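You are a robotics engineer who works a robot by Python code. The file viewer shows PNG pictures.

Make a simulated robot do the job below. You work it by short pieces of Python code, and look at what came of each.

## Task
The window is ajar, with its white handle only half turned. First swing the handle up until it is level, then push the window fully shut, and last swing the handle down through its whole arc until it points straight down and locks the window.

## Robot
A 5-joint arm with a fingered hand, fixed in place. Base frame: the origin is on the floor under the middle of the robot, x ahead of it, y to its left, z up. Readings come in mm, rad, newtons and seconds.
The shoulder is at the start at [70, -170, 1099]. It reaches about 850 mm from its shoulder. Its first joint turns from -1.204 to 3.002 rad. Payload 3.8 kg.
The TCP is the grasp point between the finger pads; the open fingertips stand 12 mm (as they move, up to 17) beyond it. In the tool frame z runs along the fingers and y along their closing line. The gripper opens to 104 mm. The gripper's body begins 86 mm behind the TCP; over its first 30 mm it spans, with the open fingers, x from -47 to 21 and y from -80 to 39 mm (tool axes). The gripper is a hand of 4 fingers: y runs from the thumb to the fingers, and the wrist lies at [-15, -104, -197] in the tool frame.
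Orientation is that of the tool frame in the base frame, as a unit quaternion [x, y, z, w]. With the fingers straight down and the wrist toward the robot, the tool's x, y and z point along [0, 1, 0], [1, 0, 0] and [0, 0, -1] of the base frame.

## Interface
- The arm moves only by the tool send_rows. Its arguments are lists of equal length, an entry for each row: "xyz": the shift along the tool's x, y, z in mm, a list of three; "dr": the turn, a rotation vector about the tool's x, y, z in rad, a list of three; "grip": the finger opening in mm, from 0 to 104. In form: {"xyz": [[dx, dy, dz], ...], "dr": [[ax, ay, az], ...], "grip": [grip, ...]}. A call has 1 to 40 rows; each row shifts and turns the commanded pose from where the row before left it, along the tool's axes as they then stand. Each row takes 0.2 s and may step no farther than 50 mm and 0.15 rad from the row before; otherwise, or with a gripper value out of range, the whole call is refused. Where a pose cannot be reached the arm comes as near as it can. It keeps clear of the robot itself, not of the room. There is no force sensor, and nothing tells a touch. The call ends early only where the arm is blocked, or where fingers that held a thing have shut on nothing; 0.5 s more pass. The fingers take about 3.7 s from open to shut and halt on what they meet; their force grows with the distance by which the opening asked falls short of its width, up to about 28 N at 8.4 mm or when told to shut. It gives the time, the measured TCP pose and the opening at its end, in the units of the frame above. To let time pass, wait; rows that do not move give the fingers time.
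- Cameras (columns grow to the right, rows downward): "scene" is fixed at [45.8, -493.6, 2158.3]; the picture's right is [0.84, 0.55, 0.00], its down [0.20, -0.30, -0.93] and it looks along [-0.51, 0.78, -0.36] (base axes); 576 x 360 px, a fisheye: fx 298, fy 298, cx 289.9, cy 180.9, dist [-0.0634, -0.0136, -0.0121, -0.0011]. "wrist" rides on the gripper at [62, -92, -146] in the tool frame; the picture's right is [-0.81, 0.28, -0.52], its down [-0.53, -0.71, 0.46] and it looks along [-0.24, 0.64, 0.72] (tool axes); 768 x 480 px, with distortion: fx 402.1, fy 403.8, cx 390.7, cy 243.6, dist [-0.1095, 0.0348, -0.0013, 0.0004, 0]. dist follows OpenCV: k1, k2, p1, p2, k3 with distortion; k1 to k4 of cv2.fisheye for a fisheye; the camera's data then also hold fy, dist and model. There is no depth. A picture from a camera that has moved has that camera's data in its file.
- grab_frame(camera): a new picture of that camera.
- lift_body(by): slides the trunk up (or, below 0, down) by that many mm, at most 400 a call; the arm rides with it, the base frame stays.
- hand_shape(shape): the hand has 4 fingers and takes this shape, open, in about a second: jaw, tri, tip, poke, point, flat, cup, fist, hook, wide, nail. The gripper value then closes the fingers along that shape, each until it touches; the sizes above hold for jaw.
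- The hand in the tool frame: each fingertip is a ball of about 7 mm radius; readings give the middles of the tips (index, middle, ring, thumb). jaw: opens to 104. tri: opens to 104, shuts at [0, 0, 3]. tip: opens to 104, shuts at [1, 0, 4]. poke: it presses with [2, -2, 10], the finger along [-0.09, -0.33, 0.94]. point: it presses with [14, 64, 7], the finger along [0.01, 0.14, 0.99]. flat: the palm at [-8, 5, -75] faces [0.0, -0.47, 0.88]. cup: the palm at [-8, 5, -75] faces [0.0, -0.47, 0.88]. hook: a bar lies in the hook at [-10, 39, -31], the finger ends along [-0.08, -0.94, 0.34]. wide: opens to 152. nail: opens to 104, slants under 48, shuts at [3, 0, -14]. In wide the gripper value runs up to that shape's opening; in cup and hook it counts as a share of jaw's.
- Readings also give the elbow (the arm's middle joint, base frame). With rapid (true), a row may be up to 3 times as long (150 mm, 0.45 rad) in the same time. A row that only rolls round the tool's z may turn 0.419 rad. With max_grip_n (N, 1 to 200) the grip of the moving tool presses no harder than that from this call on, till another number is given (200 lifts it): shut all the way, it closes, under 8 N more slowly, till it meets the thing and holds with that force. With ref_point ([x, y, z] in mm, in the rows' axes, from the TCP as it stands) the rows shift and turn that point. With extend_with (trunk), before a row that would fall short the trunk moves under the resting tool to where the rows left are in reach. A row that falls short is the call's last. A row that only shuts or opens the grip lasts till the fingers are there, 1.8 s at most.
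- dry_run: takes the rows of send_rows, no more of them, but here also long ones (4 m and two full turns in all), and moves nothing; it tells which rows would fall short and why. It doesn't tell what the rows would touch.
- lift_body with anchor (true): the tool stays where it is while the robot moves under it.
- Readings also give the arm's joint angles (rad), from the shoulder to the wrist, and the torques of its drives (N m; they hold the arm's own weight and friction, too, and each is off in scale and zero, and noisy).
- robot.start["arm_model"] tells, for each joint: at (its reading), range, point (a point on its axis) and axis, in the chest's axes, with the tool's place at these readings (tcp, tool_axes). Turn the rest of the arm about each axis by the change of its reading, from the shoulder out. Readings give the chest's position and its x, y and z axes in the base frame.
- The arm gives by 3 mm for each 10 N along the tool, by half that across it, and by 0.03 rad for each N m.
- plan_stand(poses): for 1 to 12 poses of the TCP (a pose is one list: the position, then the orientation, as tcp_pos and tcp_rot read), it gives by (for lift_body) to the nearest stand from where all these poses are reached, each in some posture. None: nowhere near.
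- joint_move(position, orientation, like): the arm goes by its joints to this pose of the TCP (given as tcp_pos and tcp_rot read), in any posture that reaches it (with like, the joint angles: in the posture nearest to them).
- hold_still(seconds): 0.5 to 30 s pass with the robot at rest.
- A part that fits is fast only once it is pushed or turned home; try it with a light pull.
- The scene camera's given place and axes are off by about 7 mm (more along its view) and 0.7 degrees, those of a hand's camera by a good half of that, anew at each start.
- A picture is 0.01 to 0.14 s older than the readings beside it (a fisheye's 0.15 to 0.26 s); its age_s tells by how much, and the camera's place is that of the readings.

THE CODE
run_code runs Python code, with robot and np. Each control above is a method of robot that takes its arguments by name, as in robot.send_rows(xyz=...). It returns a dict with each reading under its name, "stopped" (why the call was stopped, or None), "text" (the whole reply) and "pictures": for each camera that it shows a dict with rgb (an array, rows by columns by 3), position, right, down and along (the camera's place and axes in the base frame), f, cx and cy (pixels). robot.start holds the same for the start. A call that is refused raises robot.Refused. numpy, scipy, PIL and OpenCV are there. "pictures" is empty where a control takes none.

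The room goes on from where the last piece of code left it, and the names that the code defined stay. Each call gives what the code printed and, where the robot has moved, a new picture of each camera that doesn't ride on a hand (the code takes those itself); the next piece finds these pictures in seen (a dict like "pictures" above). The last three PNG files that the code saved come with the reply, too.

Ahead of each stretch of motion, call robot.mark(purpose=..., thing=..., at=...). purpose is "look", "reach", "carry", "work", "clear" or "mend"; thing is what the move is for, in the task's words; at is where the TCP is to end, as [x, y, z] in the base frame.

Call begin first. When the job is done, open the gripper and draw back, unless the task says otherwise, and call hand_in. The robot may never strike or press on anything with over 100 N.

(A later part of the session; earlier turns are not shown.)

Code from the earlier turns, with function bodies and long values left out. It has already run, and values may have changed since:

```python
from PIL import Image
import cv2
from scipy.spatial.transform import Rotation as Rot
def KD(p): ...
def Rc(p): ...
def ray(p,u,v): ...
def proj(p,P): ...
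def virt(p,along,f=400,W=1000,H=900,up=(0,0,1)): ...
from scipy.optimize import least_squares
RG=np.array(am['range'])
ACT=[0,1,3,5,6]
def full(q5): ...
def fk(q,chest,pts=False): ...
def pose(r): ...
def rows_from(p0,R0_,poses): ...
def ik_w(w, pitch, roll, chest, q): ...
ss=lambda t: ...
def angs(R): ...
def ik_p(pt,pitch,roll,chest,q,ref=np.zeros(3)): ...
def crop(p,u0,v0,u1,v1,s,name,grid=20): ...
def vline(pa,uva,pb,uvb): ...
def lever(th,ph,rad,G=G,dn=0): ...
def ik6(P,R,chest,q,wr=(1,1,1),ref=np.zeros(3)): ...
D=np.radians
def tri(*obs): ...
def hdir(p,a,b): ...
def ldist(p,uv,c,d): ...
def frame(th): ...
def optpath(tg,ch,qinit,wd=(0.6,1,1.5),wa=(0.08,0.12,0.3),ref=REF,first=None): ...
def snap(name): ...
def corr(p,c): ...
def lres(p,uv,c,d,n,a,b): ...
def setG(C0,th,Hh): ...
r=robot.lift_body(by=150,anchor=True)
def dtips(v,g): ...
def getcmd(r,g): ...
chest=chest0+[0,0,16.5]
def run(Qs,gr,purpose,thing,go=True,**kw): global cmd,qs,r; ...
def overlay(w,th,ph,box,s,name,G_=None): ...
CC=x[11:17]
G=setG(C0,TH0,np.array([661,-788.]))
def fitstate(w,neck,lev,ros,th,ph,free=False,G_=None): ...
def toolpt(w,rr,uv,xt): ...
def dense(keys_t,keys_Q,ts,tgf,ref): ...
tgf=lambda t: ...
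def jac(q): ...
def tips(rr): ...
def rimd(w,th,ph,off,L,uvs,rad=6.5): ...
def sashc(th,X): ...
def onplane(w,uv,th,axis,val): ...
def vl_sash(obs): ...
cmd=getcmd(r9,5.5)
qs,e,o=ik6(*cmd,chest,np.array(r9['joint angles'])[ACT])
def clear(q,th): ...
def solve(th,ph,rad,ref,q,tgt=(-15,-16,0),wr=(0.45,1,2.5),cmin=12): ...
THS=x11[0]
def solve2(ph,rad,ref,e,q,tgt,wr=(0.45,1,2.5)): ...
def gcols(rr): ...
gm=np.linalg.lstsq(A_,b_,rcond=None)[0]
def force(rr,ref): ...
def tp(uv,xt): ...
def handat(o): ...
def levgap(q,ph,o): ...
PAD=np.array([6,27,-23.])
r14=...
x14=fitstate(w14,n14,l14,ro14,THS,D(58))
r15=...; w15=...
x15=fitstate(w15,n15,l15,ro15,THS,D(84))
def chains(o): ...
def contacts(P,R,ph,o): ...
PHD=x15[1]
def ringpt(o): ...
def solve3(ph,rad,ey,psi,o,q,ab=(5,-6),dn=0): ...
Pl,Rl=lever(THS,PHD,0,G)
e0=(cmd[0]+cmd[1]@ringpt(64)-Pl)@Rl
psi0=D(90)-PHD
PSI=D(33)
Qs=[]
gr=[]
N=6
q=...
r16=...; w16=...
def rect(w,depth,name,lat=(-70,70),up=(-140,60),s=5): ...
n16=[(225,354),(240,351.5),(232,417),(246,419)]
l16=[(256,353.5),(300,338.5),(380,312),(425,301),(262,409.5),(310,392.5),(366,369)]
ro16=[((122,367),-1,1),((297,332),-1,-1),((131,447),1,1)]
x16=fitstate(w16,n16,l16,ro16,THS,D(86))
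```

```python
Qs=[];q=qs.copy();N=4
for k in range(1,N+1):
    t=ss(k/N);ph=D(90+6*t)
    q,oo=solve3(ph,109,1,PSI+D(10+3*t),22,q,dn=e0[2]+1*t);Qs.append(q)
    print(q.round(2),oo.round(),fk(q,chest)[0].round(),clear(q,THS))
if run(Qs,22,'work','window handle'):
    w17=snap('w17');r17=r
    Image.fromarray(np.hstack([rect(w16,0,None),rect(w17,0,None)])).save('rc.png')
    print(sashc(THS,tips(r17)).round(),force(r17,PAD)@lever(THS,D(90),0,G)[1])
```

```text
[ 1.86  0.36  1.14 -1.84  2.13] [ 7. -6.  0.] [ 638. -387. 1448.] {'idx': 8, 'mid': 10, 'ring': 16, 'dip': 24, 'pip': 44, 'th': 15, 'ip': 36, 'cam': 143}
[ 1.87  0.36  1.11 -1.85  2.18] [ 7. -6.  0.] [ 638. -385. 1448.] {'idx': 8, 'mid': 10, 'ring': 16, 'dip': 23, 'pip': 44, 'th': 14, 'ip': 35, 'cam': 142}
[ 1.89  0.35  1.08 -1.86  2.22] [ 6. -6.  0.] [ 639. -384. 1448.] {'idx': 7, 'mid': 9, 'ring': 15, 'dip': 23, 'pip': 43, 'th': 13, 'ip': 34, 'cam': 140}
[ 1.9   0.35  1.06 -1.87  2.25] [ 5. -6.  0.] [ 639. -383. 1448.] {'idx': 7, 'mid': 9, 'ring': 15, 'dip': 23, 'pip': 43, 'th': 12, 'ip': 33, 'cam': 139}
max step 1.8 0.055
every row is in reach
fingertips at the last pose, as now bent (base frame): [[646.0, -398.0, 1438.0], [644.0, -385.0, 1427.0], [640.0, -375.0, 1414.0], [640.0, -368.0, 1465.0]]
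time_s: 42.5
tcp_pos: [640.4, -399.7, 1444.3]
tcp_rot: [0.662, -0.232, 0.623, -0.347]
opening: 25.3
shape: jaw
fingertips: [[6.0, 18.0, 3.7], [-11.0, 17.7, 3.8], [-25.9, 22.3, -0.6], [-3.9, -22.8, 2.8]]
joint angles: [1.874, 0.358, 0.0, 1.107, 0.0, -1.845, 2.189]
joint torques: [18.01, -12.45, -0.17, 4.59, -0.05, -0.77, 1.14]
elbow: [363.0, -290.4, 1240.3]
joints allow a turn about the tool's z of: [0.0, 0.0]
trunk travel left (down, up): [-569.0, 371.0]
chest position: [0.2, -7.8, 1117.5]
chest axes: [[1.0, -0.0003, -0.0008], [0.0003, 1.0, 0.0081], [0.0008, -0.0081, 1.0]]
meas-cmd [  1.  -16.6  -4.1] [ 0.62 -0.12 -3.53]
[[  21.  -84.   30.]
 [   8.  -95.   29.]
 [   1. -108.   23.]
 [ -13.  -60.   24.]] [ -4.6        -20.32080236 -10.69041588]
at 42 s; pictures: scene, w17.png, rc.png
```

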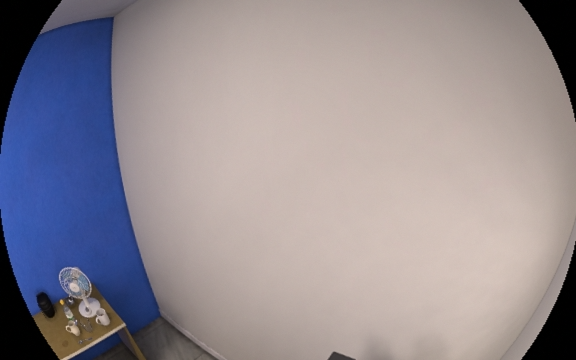

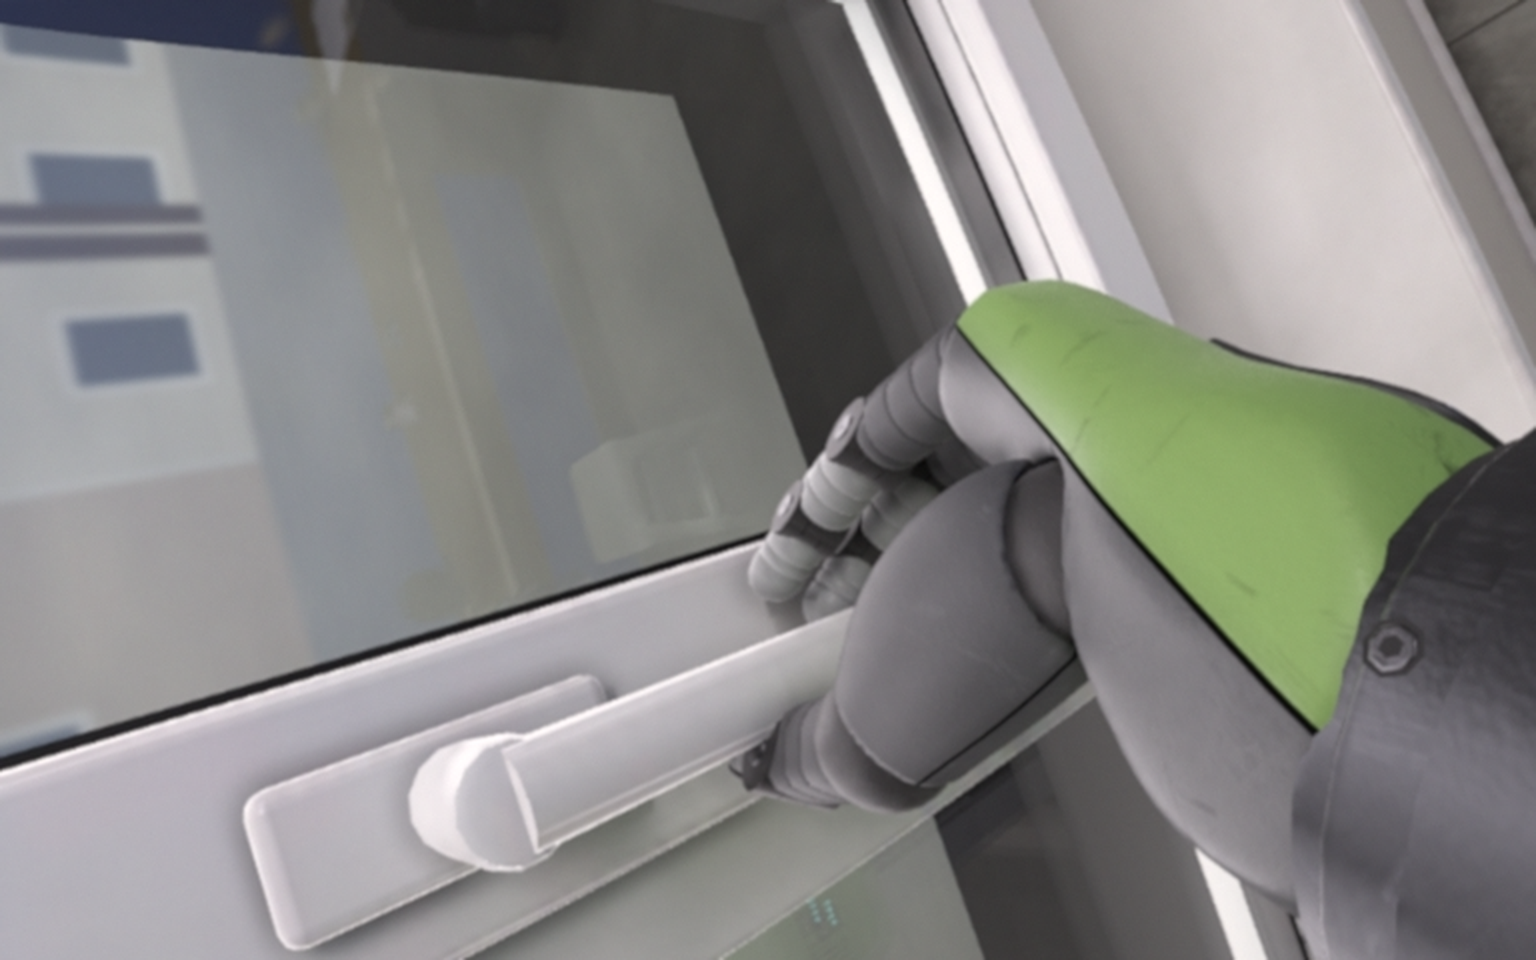

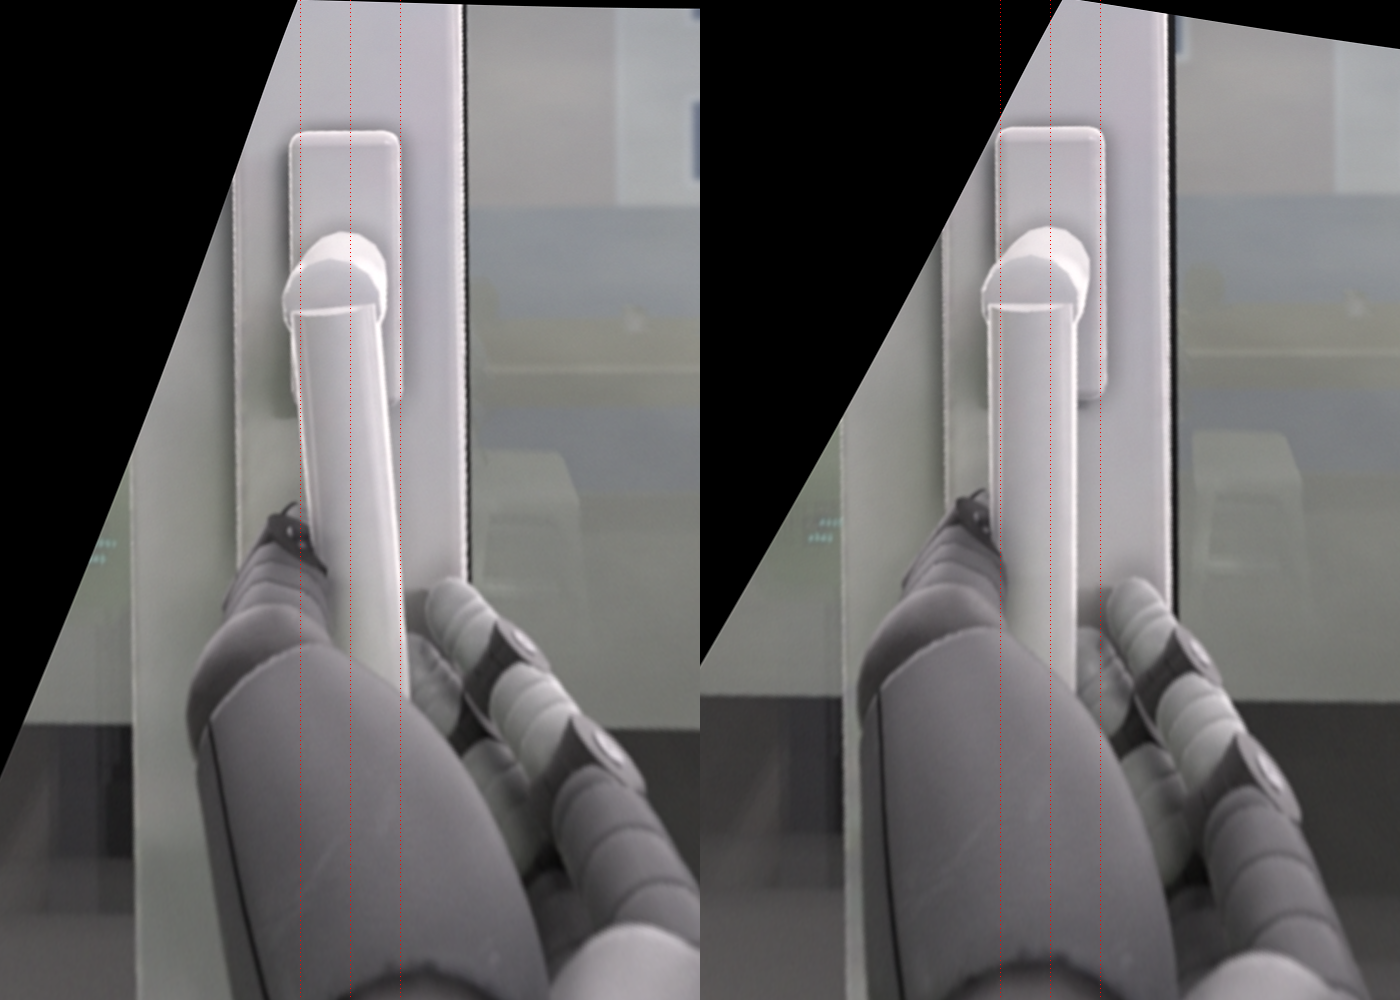

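```python
Pl,Rl=lever(THS,D(90),0,G);e1=(cmd[0]+cmd[1]@ringpt(22)-Pl)@Rl;print(e1,(pose(r17)[0]+pose(r17)[1]@ringpt(22)-Pl)@Rl,contacts(*pose(r17),D(90),22))
plan=[(27,-5,48,0),(32,4,42,0),(38,12,36,0),(43,18,31,-1),(49,22,27,-5),(54,25,24,-14),(60,27,22,-30),(65,28,20,-52),(71,28,18,-76),(76,28,16,-98),(81,28,15,-114),(84,28,14,-122)]
Qs=[];gr=[];q=qs.copy()
for o,ey,psi,dn in plan:
    q,oo=solve3(D(90),-e1[0],ey,D(psi),o,q,ab=(3,-5),dn=e1[2]+dn);Qs.append(q);gr.append(o);hand=handat(o)
    print(o,q.round(2),oo.round(),fk(q,chest)[0].round(),{k:v[0] for k,v in contacts(*fk(q,chest),D(90),o).items()},min(clear(q,THS).values()))
run(Qs,gr,'clear','window handle',go=False)
```

```text
[-108.50758257  -10.39897493   -3.75395227] [-112.9060643     8.78175608   -2.43913235] {'idx': (30.9, 87, -14), 'mid': (19.4, 101, -18), 'ring': (6.8, 111, -22), 'th': (10.9, 53, -20)}
27 [ 1.88  0.35  1.11 -1.85  2.19] [ 7. -6.  0.] [ 638. -384. 1451.] {'idx': 17.8, 'mid': 6.4, 'ring': 6.1, 'th': 27.7} 8
32 [ 1.84  0.36  1.17 -1.82  2.1 ] [ 8. -6.  0.] [ 637. -387. 1452.] {'idx': 23.6, 'mid': 13.4, 'ring': 2.1, 'th': 28.3} 8
38 [ 1.81  0.37  1.22 -1.79  2.01] [10. -6.  0.] [ 636. -388. 1452.] {'idx': 28.3, 'mid': 19.5, 'ring': 9.5, 'th': 30.9} 8
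43 [ 1.79  0.38  1.26 -1.77  1.94] [10. -5.  0.] [ 634. -388. 1452.] {'idx': 31.0, 'mid': 23.6, 'ring': 14.6, 'th': 33.6} 9
49 [ 1.76  0.39  1.31 -1.77  1.88] [11. -5.  0.] [ 629. -388. 1451.] {'idx': 31.0, 'mid': 24.4, 'ring': 16.3, 'th': 36.2} 13
54 [ 1.74  0.4   1.37 -1.78  1.84] [11. -5.  0.] [ 620. -388. 1450.] {'idx': 28.5, 'mid': 22.7, 'ring': 15.3, 'th': 38.1} 22
60 [ 1.73  0.41  1.44 -1.83  1.81] [10. -5.  0.] [ 604. -387. 1449.] {'idx': 26.8, 'mid': 21.5, 'ring': 18.0, 'th': 44.9} 38
65 [ 1.72  0.43  1.53 -1.89  1.78] [10. -5.  0.] [ 582. -386. 1449.] {'idx': 36.0, 'mid': 33.4, 'ring': 34.7, 'th': 59.6} 60
71 [ 1.71  0.44  1.62 -1.96  1.75] [ 9. -5.  0.] [ 558. -384. 1448.] {'idx': 54.5, 'mid': 53.5, 'ring': 56.7, 'th': 80.7} 83
76 [ 1.67  0.47  1.75 -1.98  1.76] [ 8. -1. -0.] [ 535. -384. 1448.] {'idx': 76.0, 'mid': 74.8, 'ring': 77.6, 'th': 100.0} 107
81 [ 1.63  0.49  1.84 -1.98  1.79] [ 8.  3. -1.] [ 518. -384. 1448.] {'idx': 93.0, 'mid': 91.1, 'ring': 93.2, 'th': 114.4} 125
84 [ 1.62  0.5   1.88 -1.98  1.79] [ 7.  4. -1.] [ 510. -384. 1448.] {'idx': 101.4, 'mid': 99.2, 'ring': 101.0, 'th': 121.9} 133
max step 24.0 0.106
every row is in reach
fingertips at the last pose, as now bent (base frame): [[516.0, -402.0, 1450.0], [517.0, -398.0, 1434.0], [515.0, -399.0, 1418.0], [510.0, -360.0, 1449.0]]
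at 42 s; pictures: scene
```

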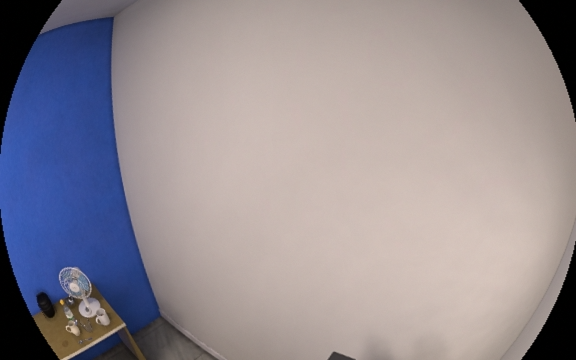

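```python
plan=[(27,-4,48,0),(32,7,42,0),(38,17,36,0),(43,25,31,-1),(49,31,27,-5),(54,35,24,-14),(60,38,22,-30),(65,39,20,-52),(71,39,18,-76),(76,39,16,-100),(81,39,15,-120),(86,39,14,-134),(90,39,14,-140)]
Qs=[];gr=[];q=qs.copy()
for o,ey,psi,dn in plan:
    q,oo=solve3(D(90),-e1[0],ey,D(psi),o,q,ab=(3,-5-dn*0.09),dn=e1[2]+dn);Qs.append(q);gr.append(o);hand=handat(o)
    print(o,q.round(2),oo.round(),fk(q,chest)[0].round(),{k:v[0] for k,v in contacts(*fk(q,chest),D(90),o).items()},min(clear(q,THS).values()))
if run(Qs,gr,'clear','window handle'):
    w18=snap('w18');r18=r
    rect(w18,0,'rc.png',lat=(-120,120),up=(-170,130),s=3)
    print(sashc(THS,tips(r18)).round())
```

```text
27 [ 1.88  0.35  1.11 -1.85  2.19] [ 7. -6.  0.] [ 638. -385. 1451.] {'idx': 18.7, 'mid': 7.3, 'ring': 5.2, 'th': 26.8} 8
32 [ 1.85  0.37  1.16 -1.81  2.1 ] [ 8. -6.  0.] [ 637. -390. 1452.] {'idx': 26.3, 'mid': 16.1, 'ring': 4.8, 'th': 25.4} 8
38 [ 1.82  0.38  1.2  -1.78  2.01] [ 9. -6.  0.] [ 636. -393. 1452.] {'idx': 32.8, 'mid': 24.1, 'ring': 14.1, 'th': 26.0} 8
43 [ 1.79  0.39  1.25 -1.76  1.94] [10. -5.  0.] [ 634. -395. 1452.] {'idx': 37.2, 'mid': 29.8, 'ring': 20.7, 'th': 26.8} 9
49 [ 1.76  0.4   1.3  -1.75  1.88] [10. -5.  0.] [ 630. -397. 1451.] {'idx': 39.0, 'mid': 32.6, 'ring': 24.4, 'th': 27.4} 13
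54 [ 1.73  0.41  1.37 -1.76  1.85] [10. -4.  0.] [ 620. -398. 1450.] {'idx': 37.9, 'mid': 32.1, 'ring': 24.9, 'th': 27.6} 23
60 [ 1.71  0.43  1.46 -1.79  1.84] [10. -2.  0.] [ 603. -399. 1450.] {'idx': 38.8, 'mid': 33.5, 'ring': 29.1, 'th': 34.2} 40
65 [ 1.67  0.45  1.57 -1.83  1.83] [ 9. -0.  0.] [ 581. -399. 1450.] {'idx': 47.5, 'mid': 43.4, 'ring': 42.2, 'th': 51.5} 63
71 [ 1.65  0.47  1.68 -1.88  1.83] [8. 2. 0.] [ 556. -397. 1450.] {'idx': 64.8, 'mid': 61.6, 'ring': 61.9, 'th': 74.5} 87
76 [ 1.62  0.5   1.79 -1.92  1.83] [ 7.  4. -0.] [ 532. -396. 1450.] {'idx': 85.6, 'mid': 82.7, 'ring': 83.5, 'th': 96.1} 111
81 [ 1.61  0.52  1.86 -1.95  1.83] [ 6.  6. -0.] [ 512. -397. 1450.] {'idx': 104.5, 'mid': 101.5, 'ring': 102.3, 'th': 114.1} 132
86 [ 1.61  0.54  1.91 -1.97  1.83] [ 6.  7. -0.] [ 498. -397. 1449.] {'idx': 118.1, 'mid': 114.9, 'ring': 115.7, 'th': 126.9} 146
90 [ 1.6   0.55  1.94 -1.98  1.84] [ 5.  8. -0.] [ 492. -397. 1450.] {'idx': 124.4, 'mid': 121.0, 'ring': 121.5, 'th': 132.6} 152
max step 24.7 0.106
every row is in reach
fingertips at the last pose, as now bent (base frame): [[497.0, -415.0, 1452.0], [499.0, -411.0, 1436.0], [498.0, -411.0, 1420.0], [493.0, -373.0, 1452.0]]
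time_s: 45.5
tcp_pos: [491.0, -398.5, 1449.8]
tcp_rot: [0.647, -0.052, 0.751, -0.121]
opening: 92.4
shape: jaw
fingertips: [[5.2, 52.3, 4.4], [-11.4, 52.0, 3.7], [-28.7, 53.6, 0.0], [-0.4, -54.1, 3.3]]
joint angles: [1.607, 0.545, 0.0, 1.929, 0.0, -1.977, 1.838]
joint torques: [14.43, 0.53, -0.5, 0.23, 0.01, 1.05, -0.08]
elbow: [358.1, -348.0, 1157.2]
joints allow a turn about the tool's z of: [0.0, -0.175]
trunk travel left (down, up): [-569.0, 371.0]
chest position: [-0.0, -0.3, 1116.1]
chest axes: [[1.0, 0.0001, 0.0001], [-0.0001, 1.0, 0.0002], [-0.0001, -0.0002, 1.0]]
meas-cmd [-0.6 -1.7  0.1] [ 0.06 -0.09  0.07]
[[  52.  -75. -117.]
 [  48.  -91. -115.]
 [  46. -109. -116.]
 [ -52.  -56. -127.]]
at 45 s; pictures: scene, w18.png, rc.png
```

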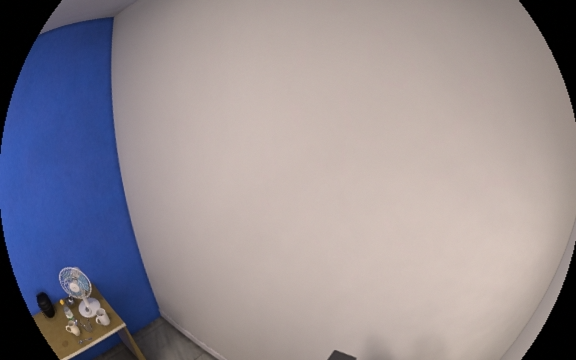

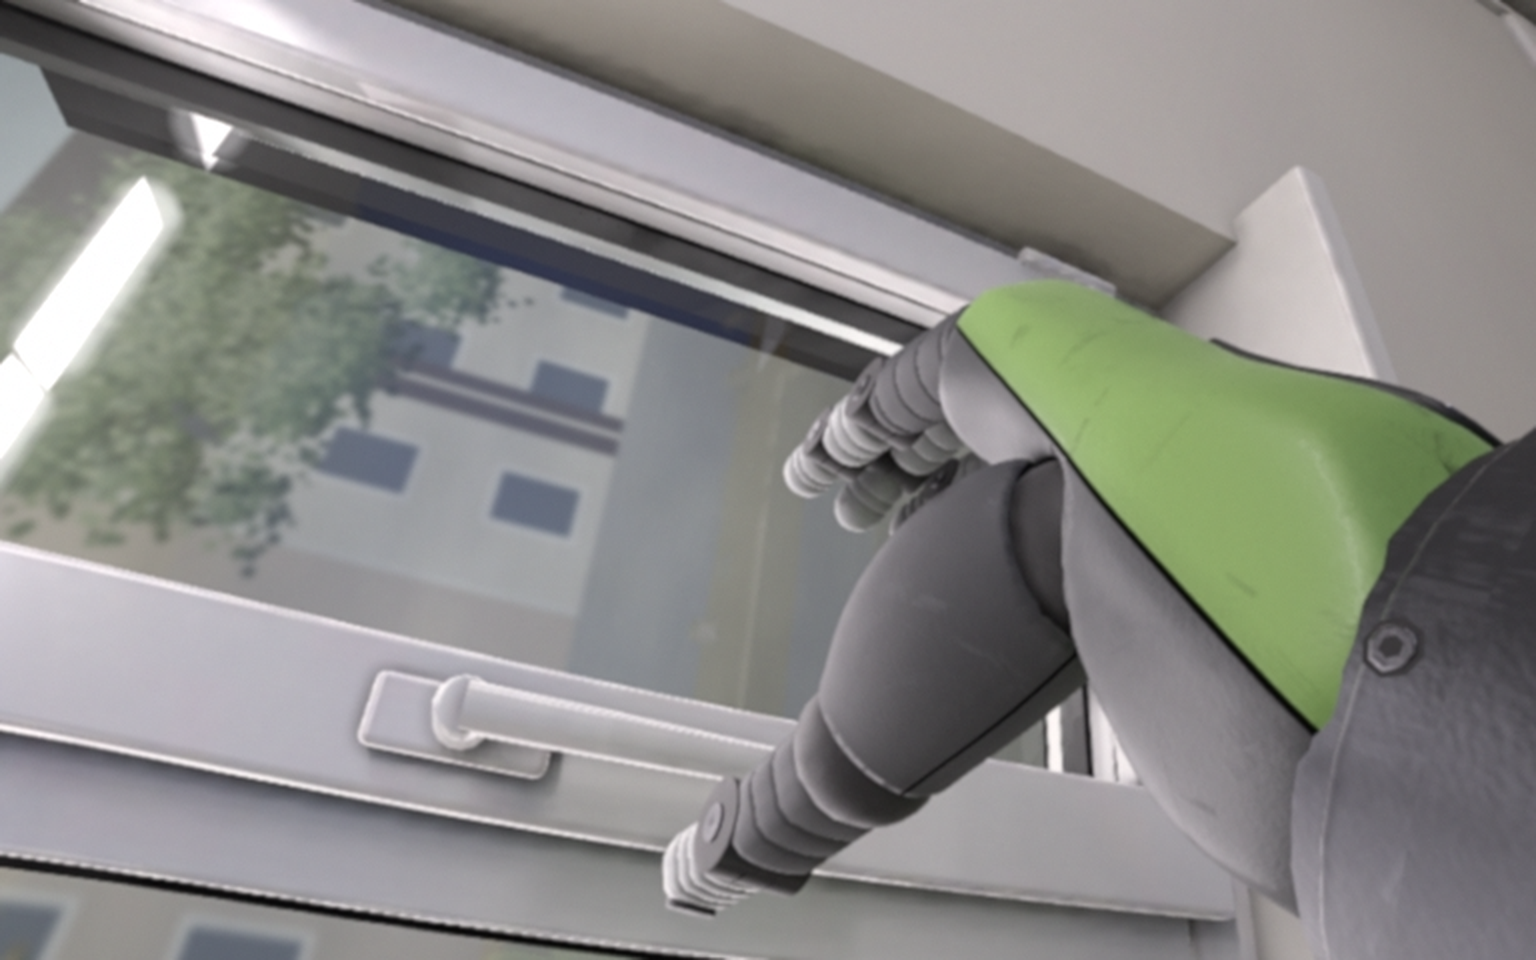

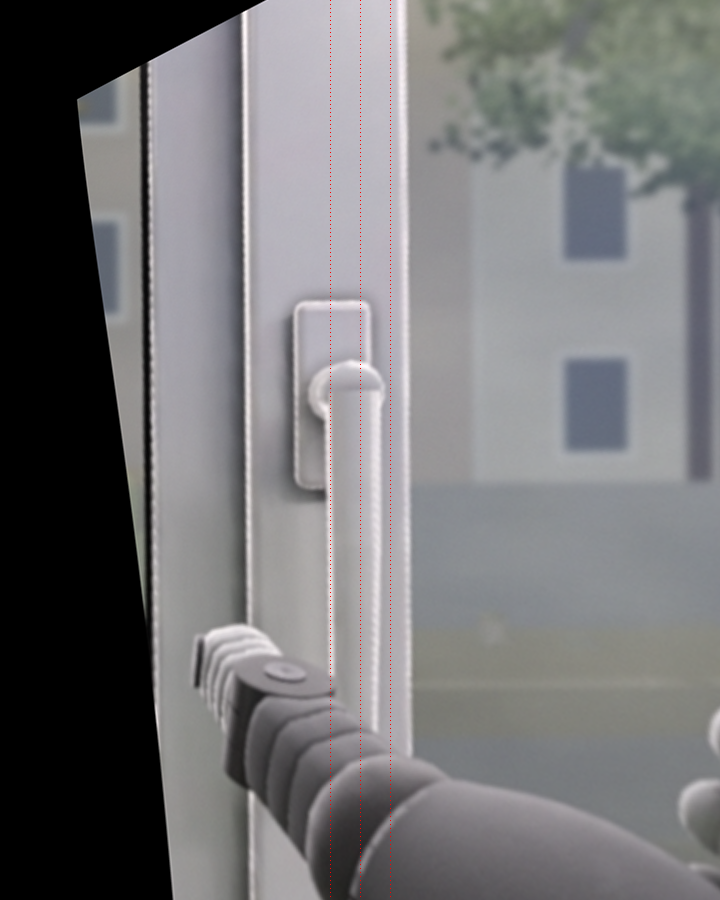

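Request:
hand_in()

```text
Handed in.
```

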